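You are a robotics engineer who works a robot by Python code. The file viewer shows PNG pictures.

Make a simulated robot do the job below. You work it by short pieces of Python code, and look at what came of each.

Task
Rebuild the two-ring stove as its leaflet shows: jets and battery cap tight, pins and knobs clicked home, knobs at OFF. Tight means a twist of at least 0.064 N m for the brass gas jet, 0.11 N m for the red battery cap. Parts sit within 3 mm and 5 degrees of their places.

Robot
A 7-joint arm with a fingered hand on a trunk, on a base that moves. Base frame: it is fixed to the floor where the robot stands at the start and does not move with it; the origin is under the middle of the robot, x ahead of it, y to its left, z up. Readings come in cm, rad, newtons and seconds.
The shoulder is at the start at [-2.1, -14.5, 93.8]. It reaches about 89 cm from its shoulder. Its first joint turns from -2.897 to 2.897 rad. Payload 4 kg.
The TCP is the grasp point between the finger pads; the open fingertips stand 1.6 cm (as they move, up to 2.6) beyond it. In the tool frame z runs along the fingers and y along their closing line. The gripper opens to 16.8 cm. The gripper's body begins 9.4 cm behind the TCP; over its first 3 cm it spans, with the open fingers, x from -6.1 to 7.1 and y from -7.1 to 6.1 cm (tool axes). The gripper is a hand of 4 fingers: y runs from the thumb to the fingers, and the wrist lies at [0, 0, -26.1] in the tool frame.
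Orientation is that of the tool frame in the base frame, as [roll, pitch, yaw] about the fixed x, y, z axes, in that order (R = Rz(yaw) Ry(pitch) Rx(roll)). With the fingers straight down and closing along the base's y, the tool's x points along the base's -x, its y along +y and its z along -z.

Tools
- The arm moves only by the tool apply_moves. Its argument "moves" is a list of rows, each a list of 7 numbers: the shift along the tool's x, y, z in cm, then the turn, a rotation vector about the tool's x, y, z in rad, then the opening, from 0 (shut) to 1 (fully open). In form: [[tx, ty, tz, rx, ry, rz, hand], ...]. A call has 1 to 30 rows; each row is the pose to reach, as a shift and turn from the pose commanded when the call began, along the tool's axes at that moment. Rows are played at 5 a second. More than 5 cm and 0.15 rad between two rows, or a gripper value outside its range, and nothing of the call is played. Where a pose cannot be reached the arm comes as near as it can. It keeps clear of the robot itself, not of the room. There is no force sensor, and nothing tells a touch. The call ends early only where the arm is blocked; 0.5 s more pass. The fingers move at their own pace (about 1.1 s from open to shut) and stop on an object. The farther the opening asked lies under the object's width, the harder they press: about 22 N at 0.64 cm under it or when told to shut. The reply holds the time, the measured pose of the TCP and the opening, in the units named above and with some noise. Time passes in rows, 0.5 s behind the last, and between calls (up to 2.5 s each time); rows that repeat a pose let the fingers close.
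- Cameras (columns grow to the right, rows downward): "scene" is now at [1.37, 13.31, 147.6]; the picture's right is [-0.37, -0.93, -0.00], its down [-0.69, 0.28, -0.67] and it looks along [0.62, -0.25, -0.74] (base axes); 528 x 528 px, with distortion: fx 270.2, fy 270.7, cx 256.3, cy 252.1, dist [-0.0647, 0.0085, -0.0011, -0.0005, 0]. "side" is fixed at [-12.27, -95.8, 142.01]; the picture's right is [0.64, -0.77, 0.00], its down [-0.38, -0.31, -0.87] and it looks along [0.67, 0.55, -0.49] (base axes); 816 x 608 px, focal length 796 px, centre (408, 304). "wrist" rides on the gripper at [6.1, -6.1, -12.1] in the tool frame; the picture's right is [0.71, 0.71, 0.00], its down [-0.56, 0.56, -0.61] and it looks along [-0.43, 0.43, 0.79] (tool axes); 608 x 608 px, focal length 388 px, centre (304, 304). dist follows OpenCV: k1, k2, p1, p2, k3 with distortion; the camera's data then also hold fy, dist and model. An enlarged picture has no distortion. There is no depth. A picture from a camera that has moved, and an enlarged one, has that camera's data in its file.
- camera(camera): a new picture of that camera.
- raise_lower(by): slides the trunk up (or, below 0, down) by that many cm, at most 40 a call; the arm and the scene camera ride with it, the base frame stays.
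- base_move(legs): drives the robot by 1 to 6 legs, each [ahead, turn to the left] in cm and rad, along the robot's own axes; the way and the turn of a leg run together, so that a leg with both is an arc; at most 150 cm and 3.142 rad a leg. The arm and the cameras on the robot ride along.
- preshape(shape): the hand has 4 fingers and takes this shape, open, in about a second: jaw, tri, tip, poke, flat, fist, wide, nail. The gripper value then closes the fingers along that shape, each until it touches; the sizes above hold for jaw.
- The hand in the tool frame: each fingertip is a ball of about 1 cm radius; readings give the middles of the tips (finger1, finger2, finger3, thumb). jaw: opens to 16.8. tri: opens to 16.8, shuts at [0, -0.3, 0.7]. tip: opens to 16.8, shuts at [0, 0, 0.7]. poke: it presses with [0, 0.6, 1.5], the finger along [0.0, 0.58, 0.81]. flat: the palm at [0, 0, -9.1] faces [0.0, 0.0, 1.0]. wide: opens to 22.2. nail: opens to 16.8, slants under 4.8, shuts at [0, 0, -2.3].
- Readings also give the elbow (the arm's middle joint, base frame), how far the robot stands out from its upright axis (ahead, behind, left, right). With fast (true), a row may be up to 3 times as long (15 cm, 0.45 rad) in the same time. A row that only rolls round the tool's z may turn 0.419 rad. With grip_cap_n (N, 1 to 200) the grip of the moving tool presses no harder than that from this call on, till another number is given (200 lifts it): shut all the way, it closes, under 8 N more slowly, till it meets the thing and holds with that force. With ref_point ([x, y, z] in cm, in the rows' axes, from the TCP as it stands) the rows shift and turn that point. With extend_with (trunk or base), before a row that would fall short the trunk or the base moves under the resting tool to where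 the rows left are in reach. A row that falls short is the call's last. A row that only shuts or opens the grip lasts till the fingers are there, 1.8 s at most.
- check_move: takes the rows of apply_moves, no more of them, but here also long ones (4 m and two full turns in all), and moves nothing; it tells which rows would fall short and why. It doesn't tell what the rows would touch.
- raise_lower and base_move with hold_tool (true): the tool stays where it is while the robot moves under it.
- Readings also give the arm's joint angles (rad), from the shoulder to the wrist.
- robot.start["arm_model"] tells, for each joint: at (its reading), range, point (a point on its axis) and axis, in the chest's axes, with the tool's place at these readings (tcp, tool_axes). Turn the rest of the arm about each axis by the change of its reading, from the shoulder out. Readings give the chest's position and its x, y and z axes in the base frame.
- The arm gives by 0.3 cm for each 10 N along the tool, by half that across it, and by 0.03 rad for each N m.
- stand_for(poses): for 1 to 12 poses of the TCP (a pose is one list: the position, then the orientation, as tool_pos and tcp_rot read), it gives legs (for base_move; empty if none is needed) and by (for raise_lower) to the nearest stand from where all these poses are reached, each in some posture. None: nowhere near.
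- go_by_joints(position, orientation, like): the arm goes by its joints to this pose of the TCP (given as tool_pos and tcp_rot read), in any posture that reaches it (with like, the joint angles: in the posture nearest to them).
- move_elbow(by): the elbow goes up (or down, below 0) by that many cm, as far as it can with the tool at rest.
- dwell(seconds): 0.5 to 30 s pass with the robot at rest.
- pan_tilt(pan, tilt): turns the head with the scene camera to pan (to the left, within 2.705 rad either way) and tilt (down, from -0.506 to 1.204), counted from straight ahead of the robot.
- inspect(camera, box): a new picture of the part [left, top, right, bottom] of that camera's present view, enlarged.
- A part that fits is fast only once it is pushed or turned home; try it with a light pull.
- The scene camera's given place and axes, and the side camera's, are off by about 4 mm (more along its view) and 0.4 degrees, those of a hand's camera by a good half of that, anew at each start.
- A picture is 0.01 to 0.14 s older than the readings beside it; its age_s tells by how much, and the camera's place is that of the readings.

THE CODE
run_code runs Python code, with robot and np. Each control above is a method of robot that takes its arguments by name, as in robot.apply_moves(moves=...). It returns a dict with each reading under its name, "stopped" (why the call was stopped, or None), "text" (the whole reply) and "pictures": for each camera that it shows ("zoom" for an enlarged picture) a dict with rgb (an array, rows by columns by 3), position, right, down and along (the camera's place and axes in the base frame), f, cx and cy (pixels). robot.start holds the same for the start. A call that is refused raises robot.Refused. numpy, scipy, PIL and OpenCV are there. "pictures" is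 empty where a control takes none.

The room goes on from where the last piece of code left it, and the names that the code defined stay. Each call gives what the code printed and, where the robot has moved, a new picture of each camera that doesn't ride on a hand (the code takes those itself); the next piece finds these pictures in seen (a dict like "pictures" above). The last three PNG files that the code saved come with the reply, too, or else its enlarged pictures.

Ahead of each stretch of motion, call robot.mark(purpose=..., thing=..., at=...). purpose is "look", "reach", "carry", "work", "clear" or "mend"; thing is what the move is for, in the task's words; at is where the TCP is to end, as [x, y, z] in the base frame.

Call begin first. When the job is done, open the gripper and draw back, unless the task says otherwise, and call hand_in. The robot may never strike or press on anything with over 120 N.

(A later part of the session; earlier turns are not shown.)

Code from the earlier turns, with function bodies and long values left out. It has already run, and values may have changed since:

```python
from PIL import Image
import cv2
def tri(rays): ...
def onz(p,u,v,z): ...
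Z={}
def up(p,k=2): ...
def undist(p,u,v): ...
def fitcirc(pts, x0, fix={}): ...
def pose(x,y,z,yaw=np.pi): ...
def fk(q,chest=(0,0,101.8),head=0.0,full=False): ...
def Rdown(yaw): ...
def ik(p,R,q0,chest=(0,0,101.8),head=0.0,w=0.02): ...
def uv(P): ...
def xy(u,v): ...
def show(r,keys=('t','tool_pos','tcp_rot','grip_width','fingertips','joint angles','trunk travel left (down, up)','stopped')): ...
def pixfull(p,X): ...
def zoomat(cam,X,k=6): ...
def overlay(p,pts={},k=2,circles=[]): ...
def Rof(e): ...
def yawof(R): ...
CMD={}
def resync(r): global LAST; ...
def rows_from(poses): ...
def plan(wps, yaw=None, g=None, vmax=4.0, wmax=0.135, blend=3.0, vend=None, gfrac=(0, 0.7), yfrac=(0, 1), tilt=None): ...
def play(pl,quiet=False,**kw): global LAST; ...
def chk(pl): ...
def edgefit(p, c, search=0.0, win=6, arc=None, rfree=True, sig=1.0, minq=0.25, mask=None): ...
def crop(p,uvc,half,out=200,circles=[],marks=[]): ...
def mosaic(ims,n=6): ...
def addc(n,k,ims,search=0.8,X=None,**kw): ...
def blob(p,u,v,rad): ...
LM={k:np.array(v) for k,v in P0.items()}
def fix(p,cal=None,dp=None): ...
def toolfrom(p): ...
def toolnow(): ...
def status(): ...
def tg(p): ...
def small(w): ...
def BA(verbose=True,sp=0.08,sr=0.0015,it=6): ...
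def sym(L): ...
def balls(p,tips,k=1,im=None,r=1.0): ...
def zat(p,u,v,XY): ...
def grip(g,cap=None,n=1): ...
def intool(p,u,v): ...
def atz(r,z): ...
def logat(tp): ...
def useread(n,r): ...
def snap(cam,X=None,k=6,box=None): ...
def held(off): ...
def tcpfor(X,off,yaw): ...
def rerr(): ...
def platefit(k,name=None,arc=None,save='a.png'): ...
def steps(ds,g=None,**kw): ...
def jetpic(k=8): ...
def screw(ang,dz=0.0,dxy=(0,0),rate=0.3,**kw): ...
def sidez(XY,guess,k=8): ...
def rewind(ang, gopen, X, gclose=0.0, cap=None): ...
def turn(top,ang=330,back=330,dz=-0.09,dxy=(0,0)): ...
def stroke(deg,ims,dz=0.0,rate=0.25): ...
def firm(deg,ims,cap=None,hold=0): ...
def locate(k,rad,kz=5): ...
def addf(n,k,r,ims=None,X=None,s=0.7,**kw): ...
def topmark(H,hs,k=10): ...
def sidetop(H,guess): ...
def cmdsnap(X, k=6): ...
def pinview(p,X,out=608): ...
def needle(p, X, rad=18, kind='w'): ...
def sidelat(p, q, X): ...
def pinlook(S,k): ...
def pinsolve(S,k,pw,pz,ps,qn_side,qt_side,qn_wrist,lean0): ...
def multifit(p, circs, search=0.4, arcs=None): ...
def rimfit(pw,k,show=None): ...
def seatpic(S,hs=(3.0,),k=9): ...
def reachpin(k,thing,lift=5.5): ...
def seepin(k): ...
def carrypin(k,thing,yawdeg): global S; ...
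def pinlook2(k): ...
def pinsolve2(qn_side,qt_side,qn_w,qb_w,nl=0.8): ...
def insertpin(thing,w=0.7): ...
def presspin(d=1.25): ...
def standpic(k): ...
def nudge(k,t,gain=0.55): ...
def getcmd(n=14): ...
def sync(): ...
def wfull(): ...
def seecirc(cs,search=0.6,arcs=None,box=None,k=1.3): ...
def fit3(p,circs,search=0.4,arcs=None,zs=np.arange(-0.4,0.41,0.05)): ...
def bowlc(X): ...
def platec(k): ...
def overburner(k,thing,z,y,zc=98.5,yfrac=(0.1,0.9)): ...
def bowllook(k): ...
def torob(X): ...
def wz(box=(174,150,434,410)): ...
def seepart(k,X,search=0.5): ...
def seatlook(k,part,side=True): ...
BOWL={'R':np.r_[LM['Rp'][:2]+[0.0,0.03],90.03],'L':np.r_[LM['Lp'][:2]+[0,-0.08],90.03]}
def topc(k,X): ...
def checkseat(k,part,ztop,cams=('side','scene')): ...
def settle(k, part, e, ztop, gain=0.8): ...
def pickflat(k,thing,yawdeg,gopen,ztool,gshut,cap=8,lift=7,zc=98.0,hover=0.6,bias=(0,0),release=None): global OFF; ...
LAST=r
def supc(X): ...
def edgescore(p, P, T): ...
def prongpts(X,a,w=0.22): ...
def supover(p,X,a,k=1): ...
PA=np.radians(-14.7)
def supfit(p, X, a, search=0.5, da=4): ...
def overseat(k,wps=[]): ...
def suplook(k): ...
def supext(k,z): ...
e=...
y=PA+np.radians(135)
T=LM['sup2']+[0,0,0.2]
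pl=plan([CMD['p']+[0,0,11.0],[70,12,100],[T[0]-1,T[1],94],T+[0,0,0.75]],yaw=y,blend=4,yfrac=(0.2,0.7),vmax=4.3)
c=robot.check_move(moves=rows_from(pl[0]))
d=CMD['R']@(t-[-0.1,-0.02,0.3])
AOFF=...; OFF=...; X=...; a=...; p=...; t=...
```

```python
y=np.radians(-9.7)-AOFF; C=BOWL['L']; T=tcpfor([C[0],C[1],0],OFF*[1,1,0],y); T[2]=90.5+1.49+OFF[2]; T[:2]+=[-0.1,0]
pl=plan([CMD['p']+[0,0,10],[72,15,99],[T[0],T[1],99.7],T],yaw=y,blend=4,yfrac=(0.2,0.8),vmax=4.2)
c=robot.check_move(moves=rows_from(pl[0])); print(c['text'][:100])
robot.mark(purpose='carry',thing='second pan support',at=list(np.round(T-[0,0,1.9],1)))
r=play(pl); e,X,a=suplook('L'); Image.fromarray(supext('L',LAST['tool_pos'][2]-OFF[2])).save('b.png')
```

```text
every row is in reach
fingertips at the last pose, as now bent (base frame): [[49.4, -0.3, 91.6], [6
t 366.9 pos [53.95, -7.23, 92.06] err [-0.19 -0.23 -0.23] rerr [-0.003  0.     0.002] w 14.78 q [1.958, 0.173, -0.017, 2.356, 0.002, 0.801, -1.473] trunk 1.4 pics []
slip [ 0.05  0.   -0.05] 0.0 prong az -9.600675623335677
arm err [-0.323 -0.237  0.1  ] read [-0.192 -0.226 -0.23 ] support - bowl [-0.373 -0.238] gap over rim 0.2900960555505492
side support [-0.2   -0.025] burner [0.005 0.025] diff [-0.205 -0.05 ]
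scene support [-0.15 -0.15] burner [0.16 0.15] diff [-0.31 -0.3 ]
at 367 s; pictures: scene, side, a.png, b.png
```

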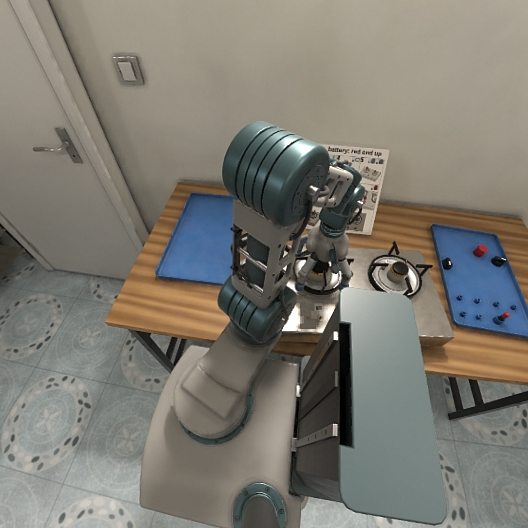

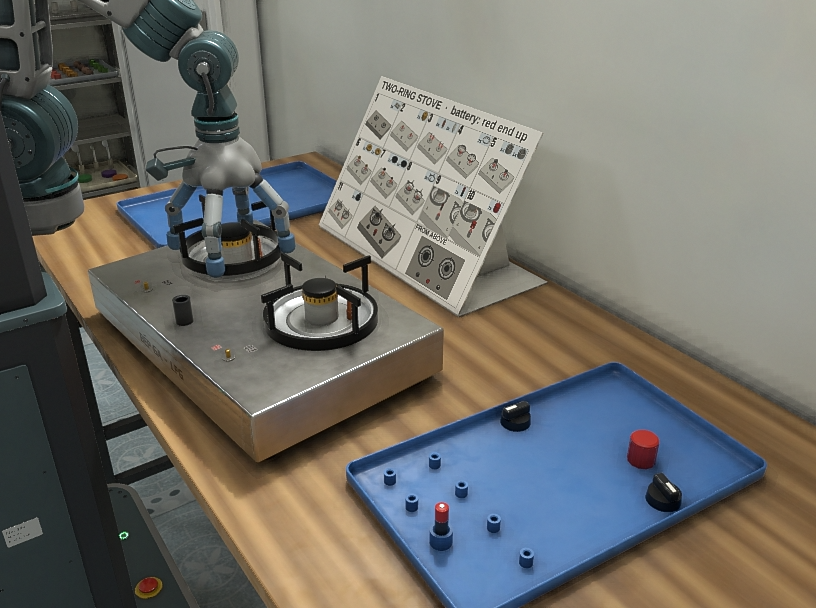

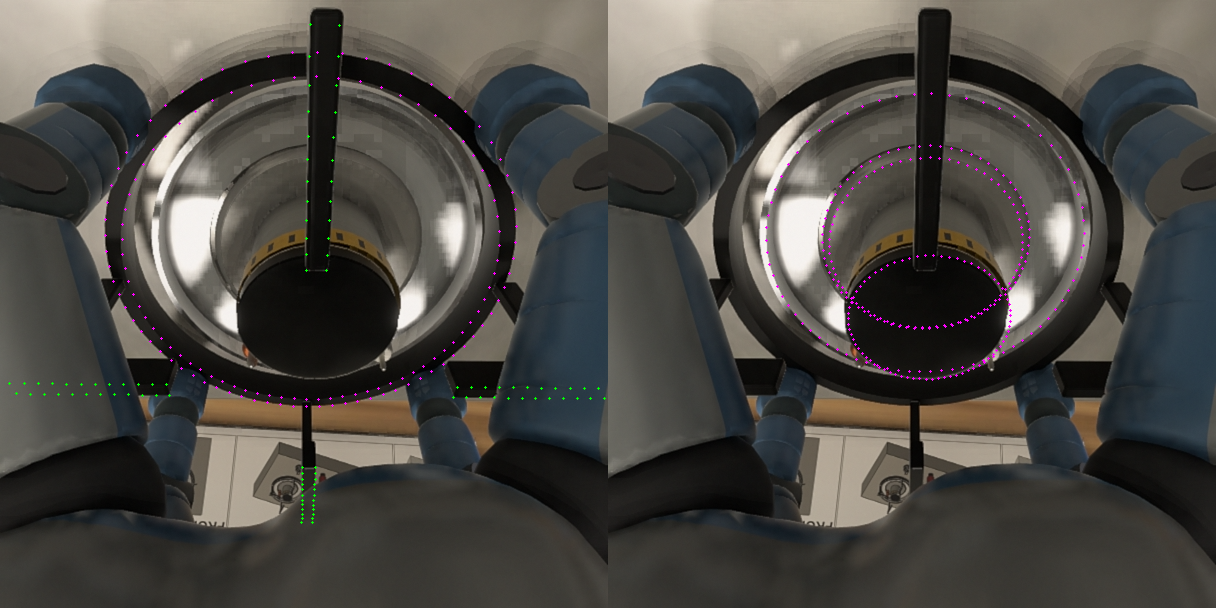

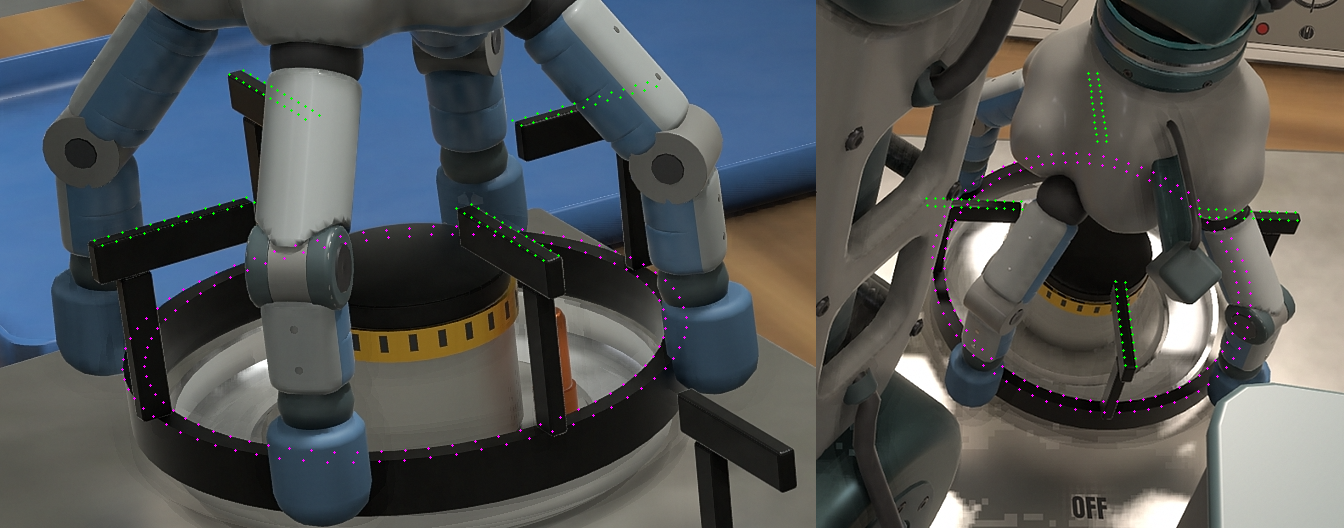

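```python
r=steps([[0.29,0.2,0],[0.29,0.2,-0.12]]); e,X,a=suplook('L')
if np.linalg.norm(e)<0.17:
    d=-0.6*e; r=steps([[d[0],d[1],-0.3],[d[0],d[1],-0.7]]); e,X,a=suplook('L')
    if rerr()[2]<0.15 and abs((X-CMD['p'])[2]+OFF[2])<0.16:
        h=LAST['tool_pos'][2]-OFF[2]-90.0; d=-0.4*e; print(h)
        r=steps([[d[0],d[1],-h*f] for f in(0.45,0.8,1)]); e,X,a=suplook('L'); print('ring top',LAST['tool_pos'][2]-OFF[2])
```

```text
t 367.6 pos [54.31, -6.94, 92.1] err [-0.12 -0.14 -0.07] rerr [-0.004 -0.001  0.002] w 14.78 q [1.946, 0.171, -0.017, 2.354, 0.003, 0.801, -1.459] trunk 1.4 pics []
slip [ 0.03 -0.02 -0.05] -0.5000000000000007 prong az -10.100675623335677
arm err [-0.165 -0.095 -0.   ] read [-0.122 -0.136 -0.07 ] support - bowl [0.055 0.084] gap over rim 0.22999582813433506
t 368.5 pos [54.35, -6.71, 91.47] err [-0.05  0.14  0.  ] rerr [-0.004 -0.001  0.002] w 14.78 q [1.946, 0.171, 0.002, 2.361, 0.002, 0.775, -1.459] trunk 1.4 pics []
slip [ 0.03 -0.02 -0.05] -0.5000000000000007 prong az -10.100675623335677
arm err [-0.075 -0.07  -0.   ] read [-0.048  0.144  0.   ] support - bowl [0.112 0.058] gap over rim -0.4000041718656604
1.170222385274073
t 369.6 pos [54.34, -6.91, 90.5] err [-0.01 -0.03  0.2 ] rerr [-0.001 -0.003 -0.001] w 14.78 q [1.946, 0.173, 0.033, 2.368, -0.002, 0.737, -1.457] trunk 1.4 pics []
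slip [ 0.05  0.   -0.05] 0.0 prong az -9.77256296187493
arm err [ 0.269 -0.02  -0.2  ] read [-0.014 -0.032  0.2  ] support - bowl [0.431 0.106] gap over rim -1.5698533787673057
ring top 90.20022238527407
at 370 s; pictures: scene, side, a.png, b.png
```

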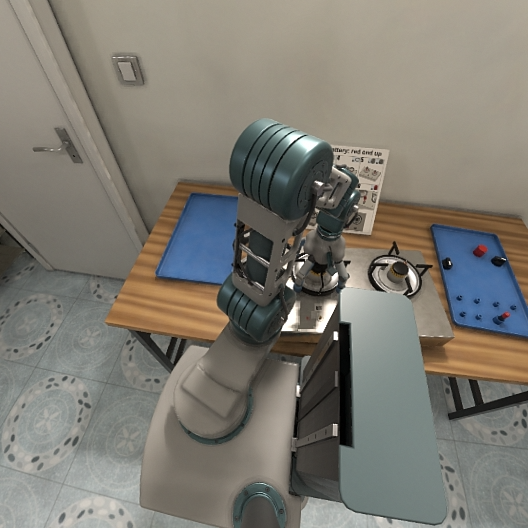

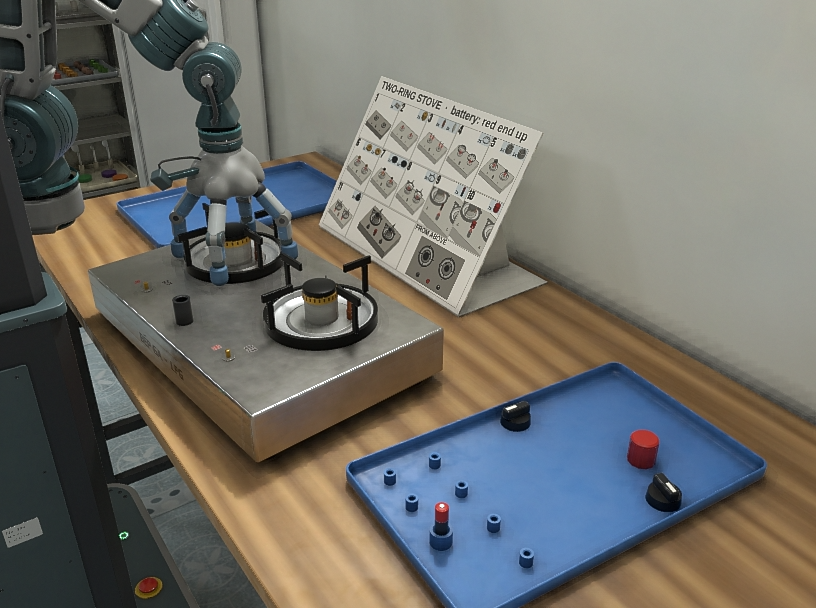

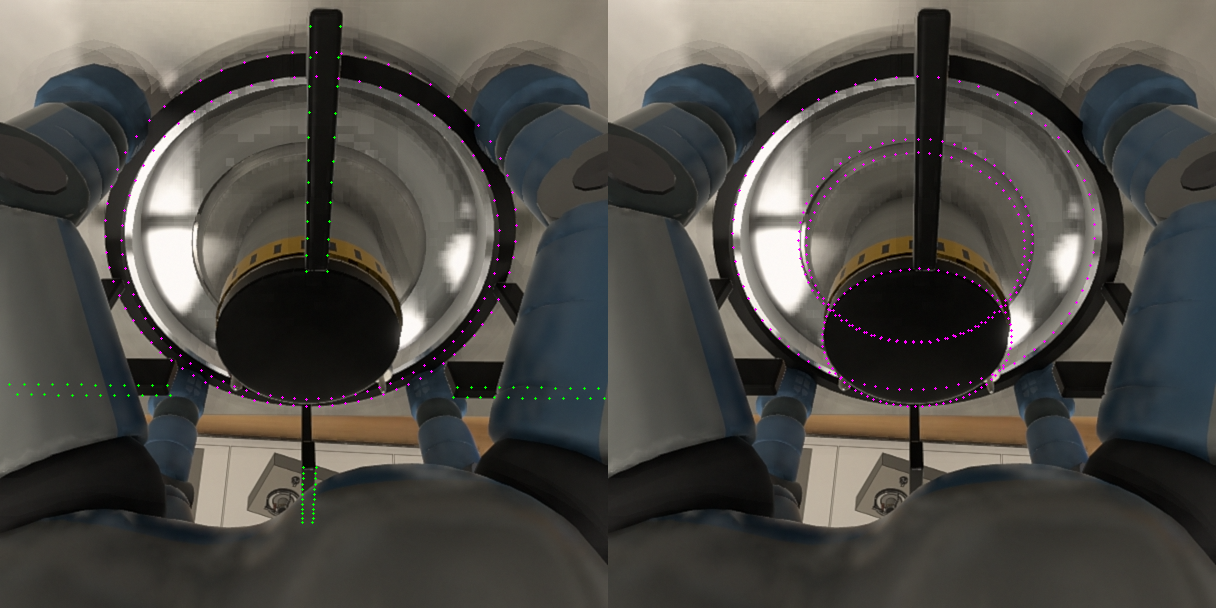

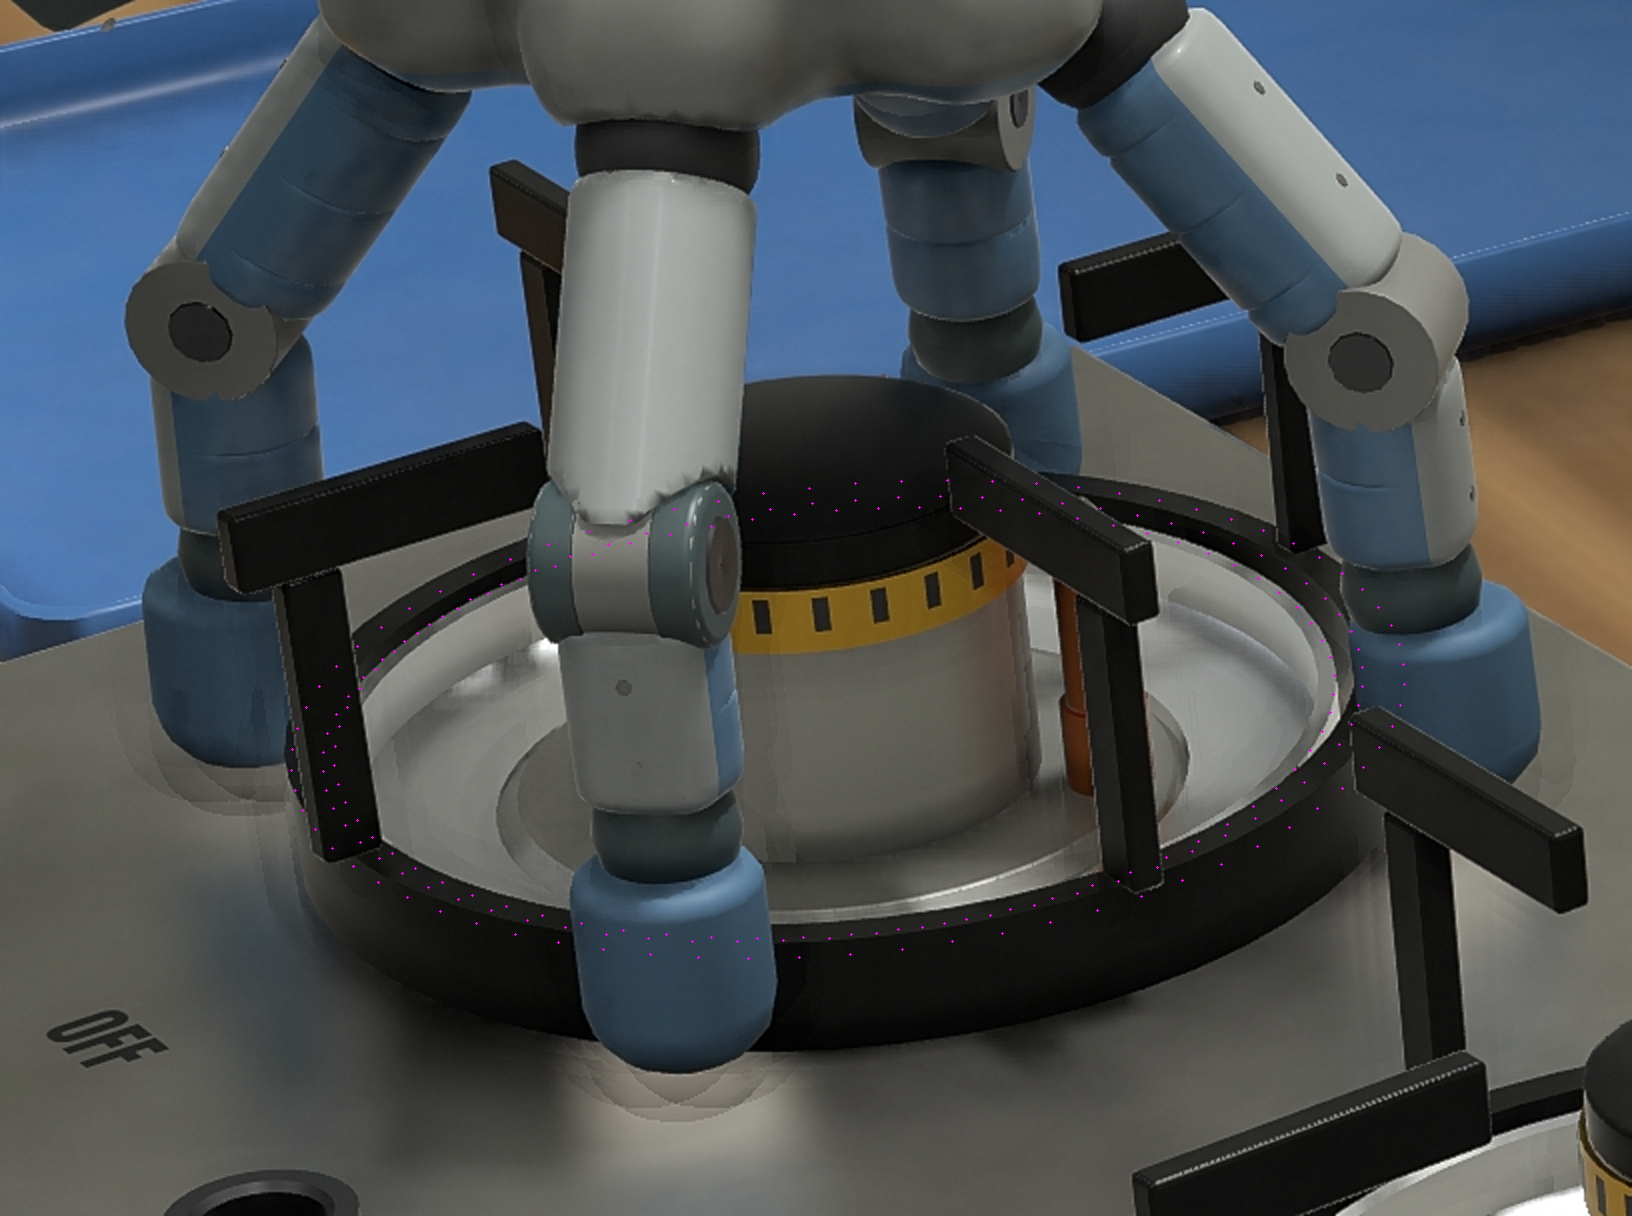

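```python
p=wfull(); X0=CMD['p']+p['tR']@OFF; X,a=supfit(p,X0,yawof(p['tR'])+AOFF,0.3,2); dz=LAST['tool_pos'][2]-CMD['p'][2]
for nm,cs in(('plate',[[c[0],c[1],c[2]-dz,c[3]] for c in platec('L')]),('cap',[[*LM['Lh'][:2],93.85-dz,2.8]])):
    o=fit3(p,cs,0.5,zs=np.arange(-0.1,0.11,0.05)); print(nm,o,'support - burner',X[:2]-LM['Lh'][:2]-o[:2])
Image.fromarray(supext('L',90.13)).save('b.png')
pz=snap('wrist',box=[100,30,520,450]); Image.fromarray(cv2.resize(pz['rgb'],None,fx=2,fy=2,interpolation=cv2.INTER_CUBIC)).save('a.png')
```

```text
plate [-0.126  0.154  0.05 ] support - burner [ 0.29  -0.113]
cap [-0.106 -0.024 -0.1  ] support - burner [0.27  0.065]
side support [0.4   0.175] burner [0.085 0.06 ] diff [0.315 0.115]
scene support [0.4   0.125] burner [0.145 0.08 ] diff [0.255 0.045]
at 370 s; pictures: b.png, a.png
```

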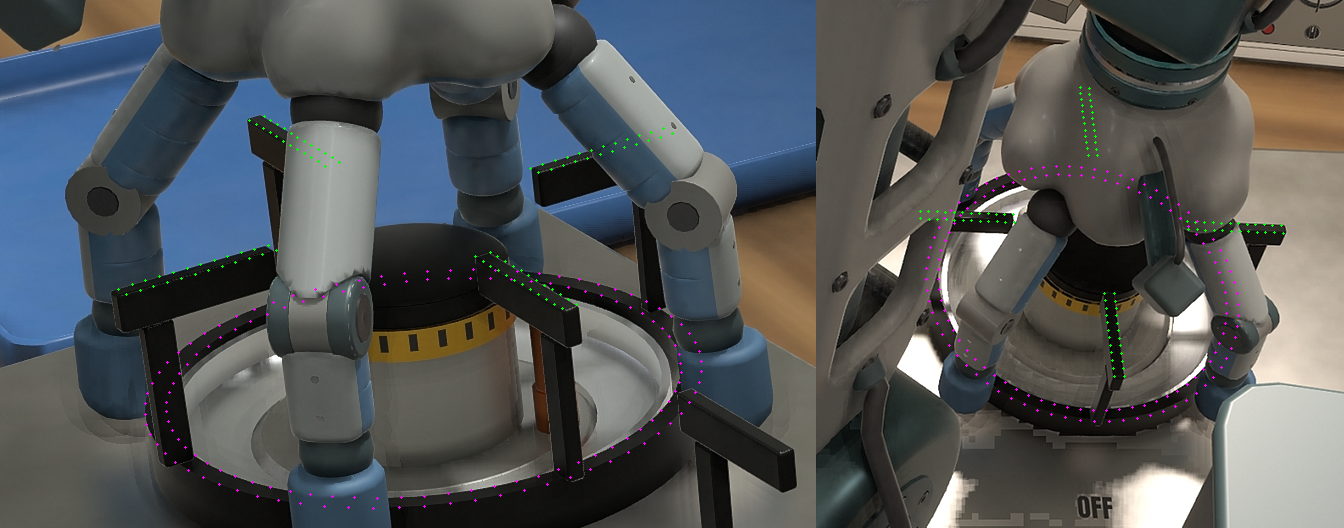

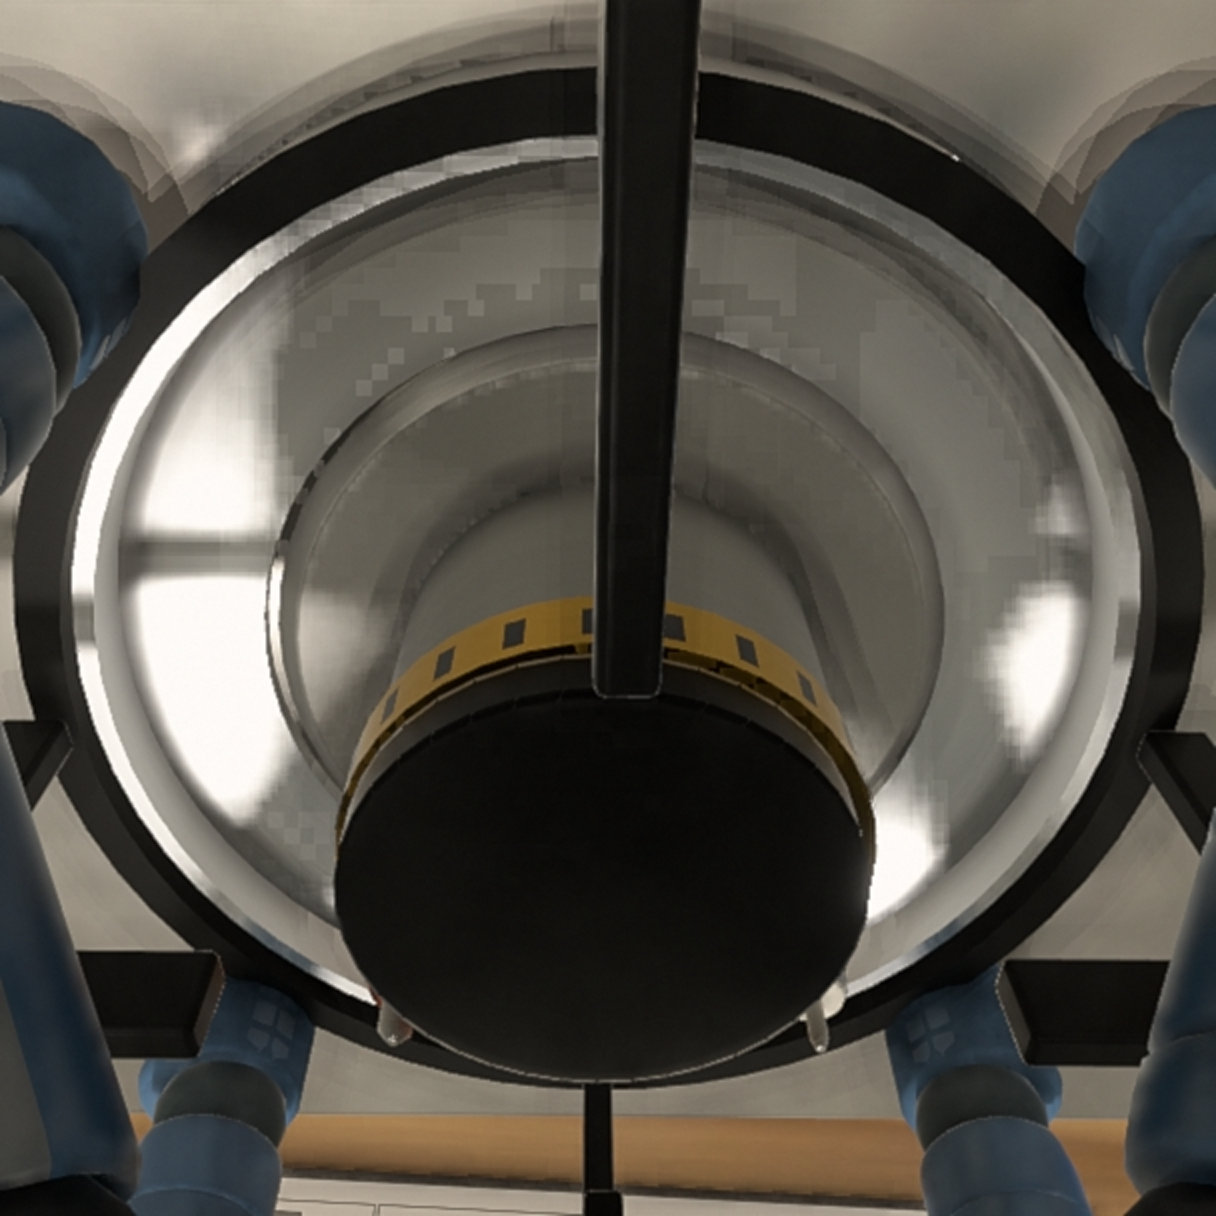

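```python
def supres(k):
    p=wfull(); X0=CMD['p']+p['tR']@OFF; X,a=supfit(p,X0,yawof(p['tR'])+AOFF,0.3,2); dz=LAST['tool_pos'][2]-CMD['p'][2]; es=[]
    for nm,cs in(('plate',[[c[0],c[1],c[2]-dz,c[3]] for c in platec(k)]),('cap',[[*LM[k+'h'][:2],93.85-dz,2.8 if k=='L' else 2.2]])):
        o=fit3(p,cs,0.5,zs=np.arange(-0.1,0.11,0.05)); es.append(X[:2]-LM[k+'h'][:2]-o[:2]); print(nm,o,'support - burner',es[-1])
    Image.fromarray(supext(k,90.13)).save('b.png'); return np.mean(es,0)
r=steps([[-0.1,0,0.22],[-0.25,-0.02,0.22],[-0.25,-0.02,0.08]]); e=supres('L')
```

```text
t 370.7 pos [54.15, -6.89, 90.62] err [0.05 0.01 0.24] rerr [-0.002 -0.002  0.002] w 14.78 q [1.95, 0.175, 0.024, 2.379, -0.003, 0.735, -1.463] trunk 1.4 pics []
plate [-0.049  0.054  0.1  ] support - burner [-0.038 -0.033]
cap [-0.065 -0.103  0.05 ] support - burner [-0.022  0.124]
side support [0.075 0.25 ] burner [0.07  0.025] diff [0.005 0.225]
scene support [0.15  0.175] burner [0.245 0.125] diff [-0.095  0.05 ]
at 371 s; pictures: scene, side, b.png
```

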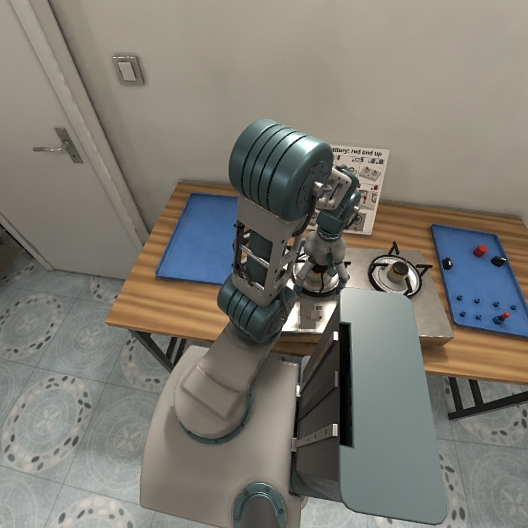

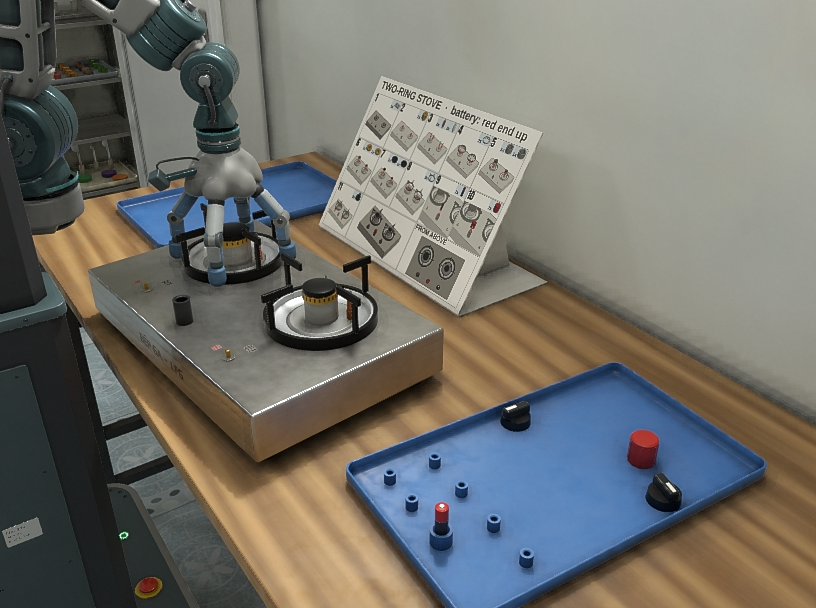

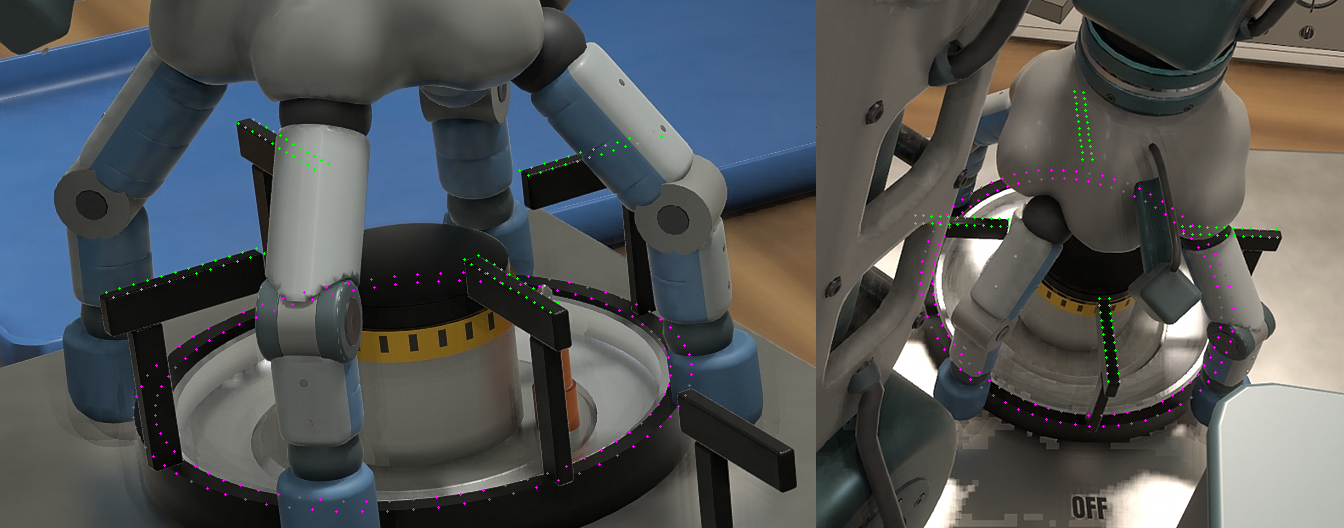

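```python
robot.mark(purpose='clear',thing='second pan support',at=list(np.round(CMD['p'],1)))
r=grip(1.0); Image.fromarray(supext('L',90.13)).save('b.png')
print(r['robot x, y, heading'],uv(r['robot x, y, heading'][:2]))
am=robot.start['arm_model']; print(am)
```

```text
t 371.8 pos [54.13, -6.87, 90.5] err [0.03 0.03 0.12] rerr [-0.004 -0.002  0.001] w 16.81 q [1.948, 0.175, 0.03, 2.377, 0.002, 0.731, -1.463] trunk 1.4 pics []
tips [[9.48, -0.01, 0.72], [-0.05, 9.38, 0.71], [-9.31, 0.0, 0.68], [-0.02, -9.49, 0.69]]
side support [0.075 0.25 ] burner [0.07  0.025] diff [0.005 0.225]
scene support [0.175 0.175] burner [0.23  0.135] diff [-0.055  0.04 ]
[21.82, 17.28, 1.277] [16.251 22.597]
{'at': [2.08165, -0.73758, 0.09442, 1.47655, -0.78051, 1.57045, -2.13454], 'range': [[-2.86234, 2.86234], [-2.35619, 2.35619], [-1.46608, 2.05949], [0.03491, 2.56563], [-1.46608, 1.46608], [-2.00713, 2.00713], [-3.00197, 3.00197]], 'point': [[6.01, 0.01, -15.97], [-2.11, -14.47, -7.97], [-2.11, -14.47, 0.01], [-0.75, -20.37, 25.78], [4.0, -40.98, 29.37], [10.33, -44.98, 29.37], [10.34, -44.98, 22.37]], 'axis': [[-0.0001, -0.0001, -1.0], [-0.0001, -0.0001, -1.0], [0.9744, 0.2247, -0.0001], [0.9744, 0.2247, -0.0001], [-0.0001, 0.0002, -1.0], [0.5343, 0.8453, 0.0001], [0.0002, 0.0, -1.0]], 'slides': [False, False, False, False, False, False, False], 'tcp': [10.34, -44.98, 3.29], 'tool_axes': [[-1.0, 0.0, -0.0002], [0.0, 1.0, 0.0], [0.0002, 0.0, -1.0]]}
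at 372 s; pictures: scene, side, b.png
```

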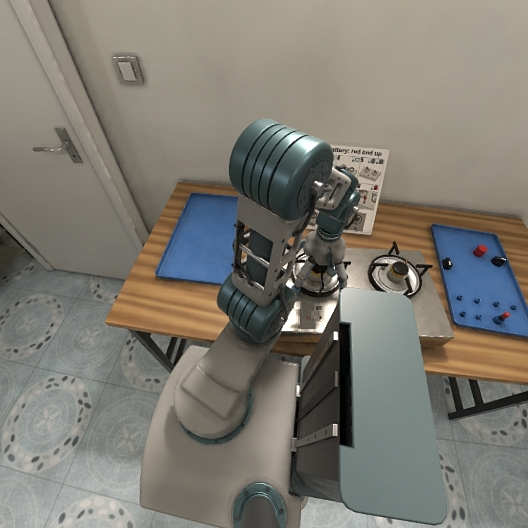

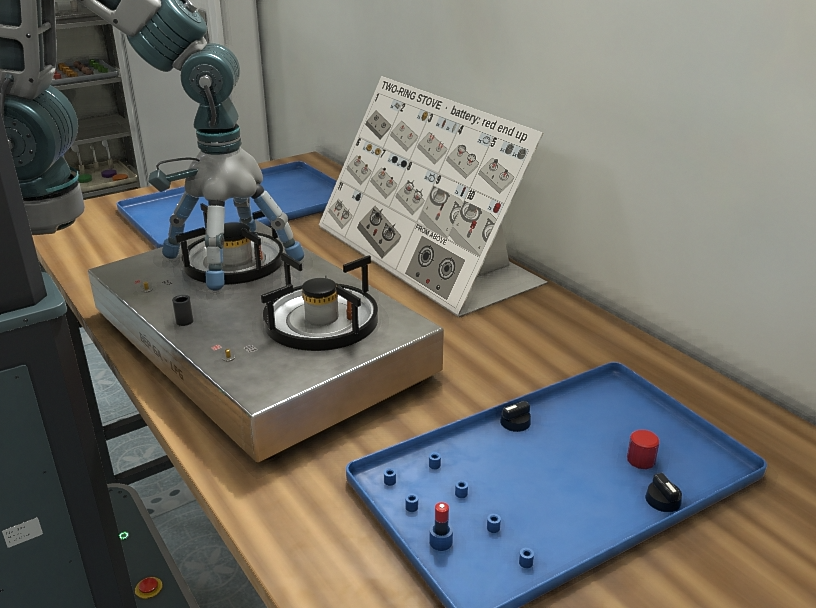

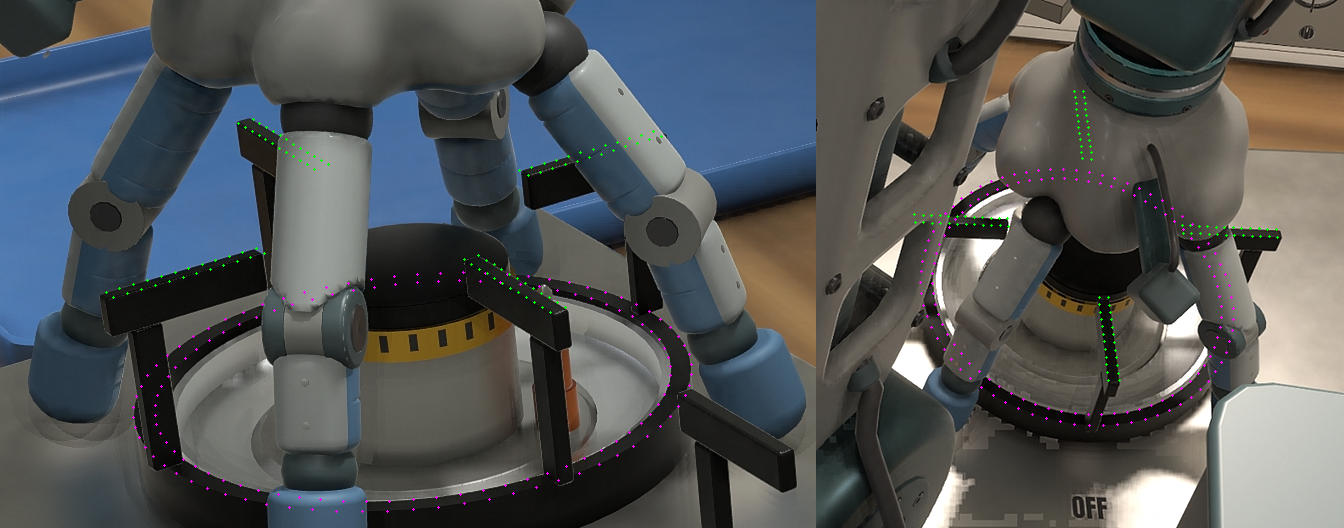

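```python
hd=1.277; fw=np.array([np.cos(hd),np.sin(hd),0]); 
def reachrows(lst,back):
    poses=[(CMD['p']+[0,0,10],CMD['R'],0.3)]; yl=CMD['yaw']
    for P,yd in lst:
        y=np.radians(yd); poses.append((np.array(P,float)+back*fw,Rdown(y),0.3))
    return robot.check_move(moves=rows_from(poses))['text']
T1=[([38,-58,98],170),([35.7,-60.7,85],170),([35.7,-60.7,98],170),([38.5,-15.8,100],170),([38.5,-15.8,93],170),([38.5,-15.8,100],170)]
T2=[([60.7,-71,92],190),([60.7,-71,83.5],190),([60.7,-71,90],190),([38.5,-15.8,99],240),([38.5,-15.8,93],240),([38.5,-15.8,93],100),([38.5,-15.8,93],-30)]
T3=[([55.9,-75.5,92],190),([55.9,-75.5,83],190),([55.9,-75.5,90],190),([36.6,-27.2,97],170),([36.6,-27.2,91],170),([36.6,-27.2,97],170),([40.4,-4.6,97],170),([40.4,-4.6,91],170)]
for v in(-41,-35,-30,-25,-20):
    back=22.6-v; print('== v',v)
    for Tt in(T1,T2,T3):
        try: print(reachrows(Tt,back).split('fingertips at')[0][:330].replace('\n',' | '))
        except robot.Refused as ex: print('ref',ex)
```

```text
== v -41
every row is in reach | 
every row is in reach | 
every row is in reach | 
== v -35
every row is in reach | 
every row is in reach | 
every row is in reach | 
== v -30
every row is in reach | 
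every row is in reach | 
every row is in reach | 
== v -25
every row is in reach | 
every row is in reach | 
every row is in reach | 
== v -20
every row is in reach | 
would fall short: row 2, 3, 4 (row 2: the arm can't take that pose from this posture; short by 1.5 cm and 0.052 rad; another posture of the arm reaches the last pose; with extend_with the robot looks for a place from which the rows are in reach) | 
would fall short: row 2, 3, 4 (row 2: the arm can't take that pose from this posture; short by 1.9 cm and 0.07 rad; another posture of the arm reaches the last pose; with extend_with the robot looks for a place from which the rows are in reach) |
at 372 s; pictures: scene, side
```

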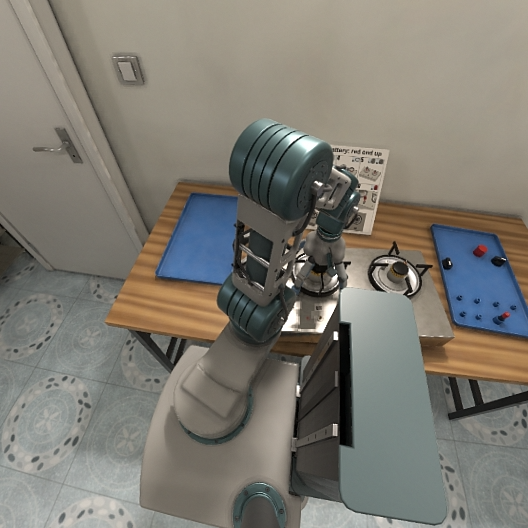

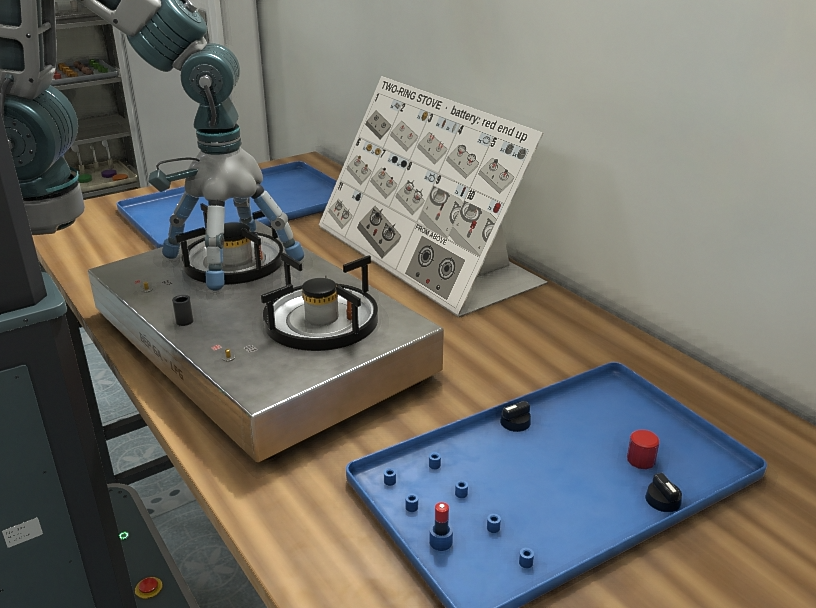

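```python
Z['sd4_bat']=snap('side',LM['bat']-[0,0,2.3],10); Z['sd4_red']=snap('side',LM['red']-[0,0,1.5],12); Z['sd4_k1']=snap('side',np.array([57.5,-55.6,82]),12); Z['sd4_k2']=snap('side',np.array([55.9,-75.5,82]),12)
Image.fromarray(np.vstack([np.hstack([Z['sd4_bat']['rgb'],Z['sd4_red']['rgb']]),np.hstack([Z['sd3_tube']['rgb'],Z['sd3_Rsp']['rgb']])])).save('a.png')
br=lambda im,g=0.55:(np.clip(im/255.,0,1)**g*255).astype(np.uint8)
Image.fromarray(np.vstack([np.hstack([br(Z['sd4_k1']['rgb']),br(Z['sd4_k2']['rgb'])]),np.hstack([Z['sd3_Lsp']['rgb'],Z['sd3_Lsp']['rgb']*0])])).save('b.png')
```

```text
at 372 s; pictures: a.png, b.png
```

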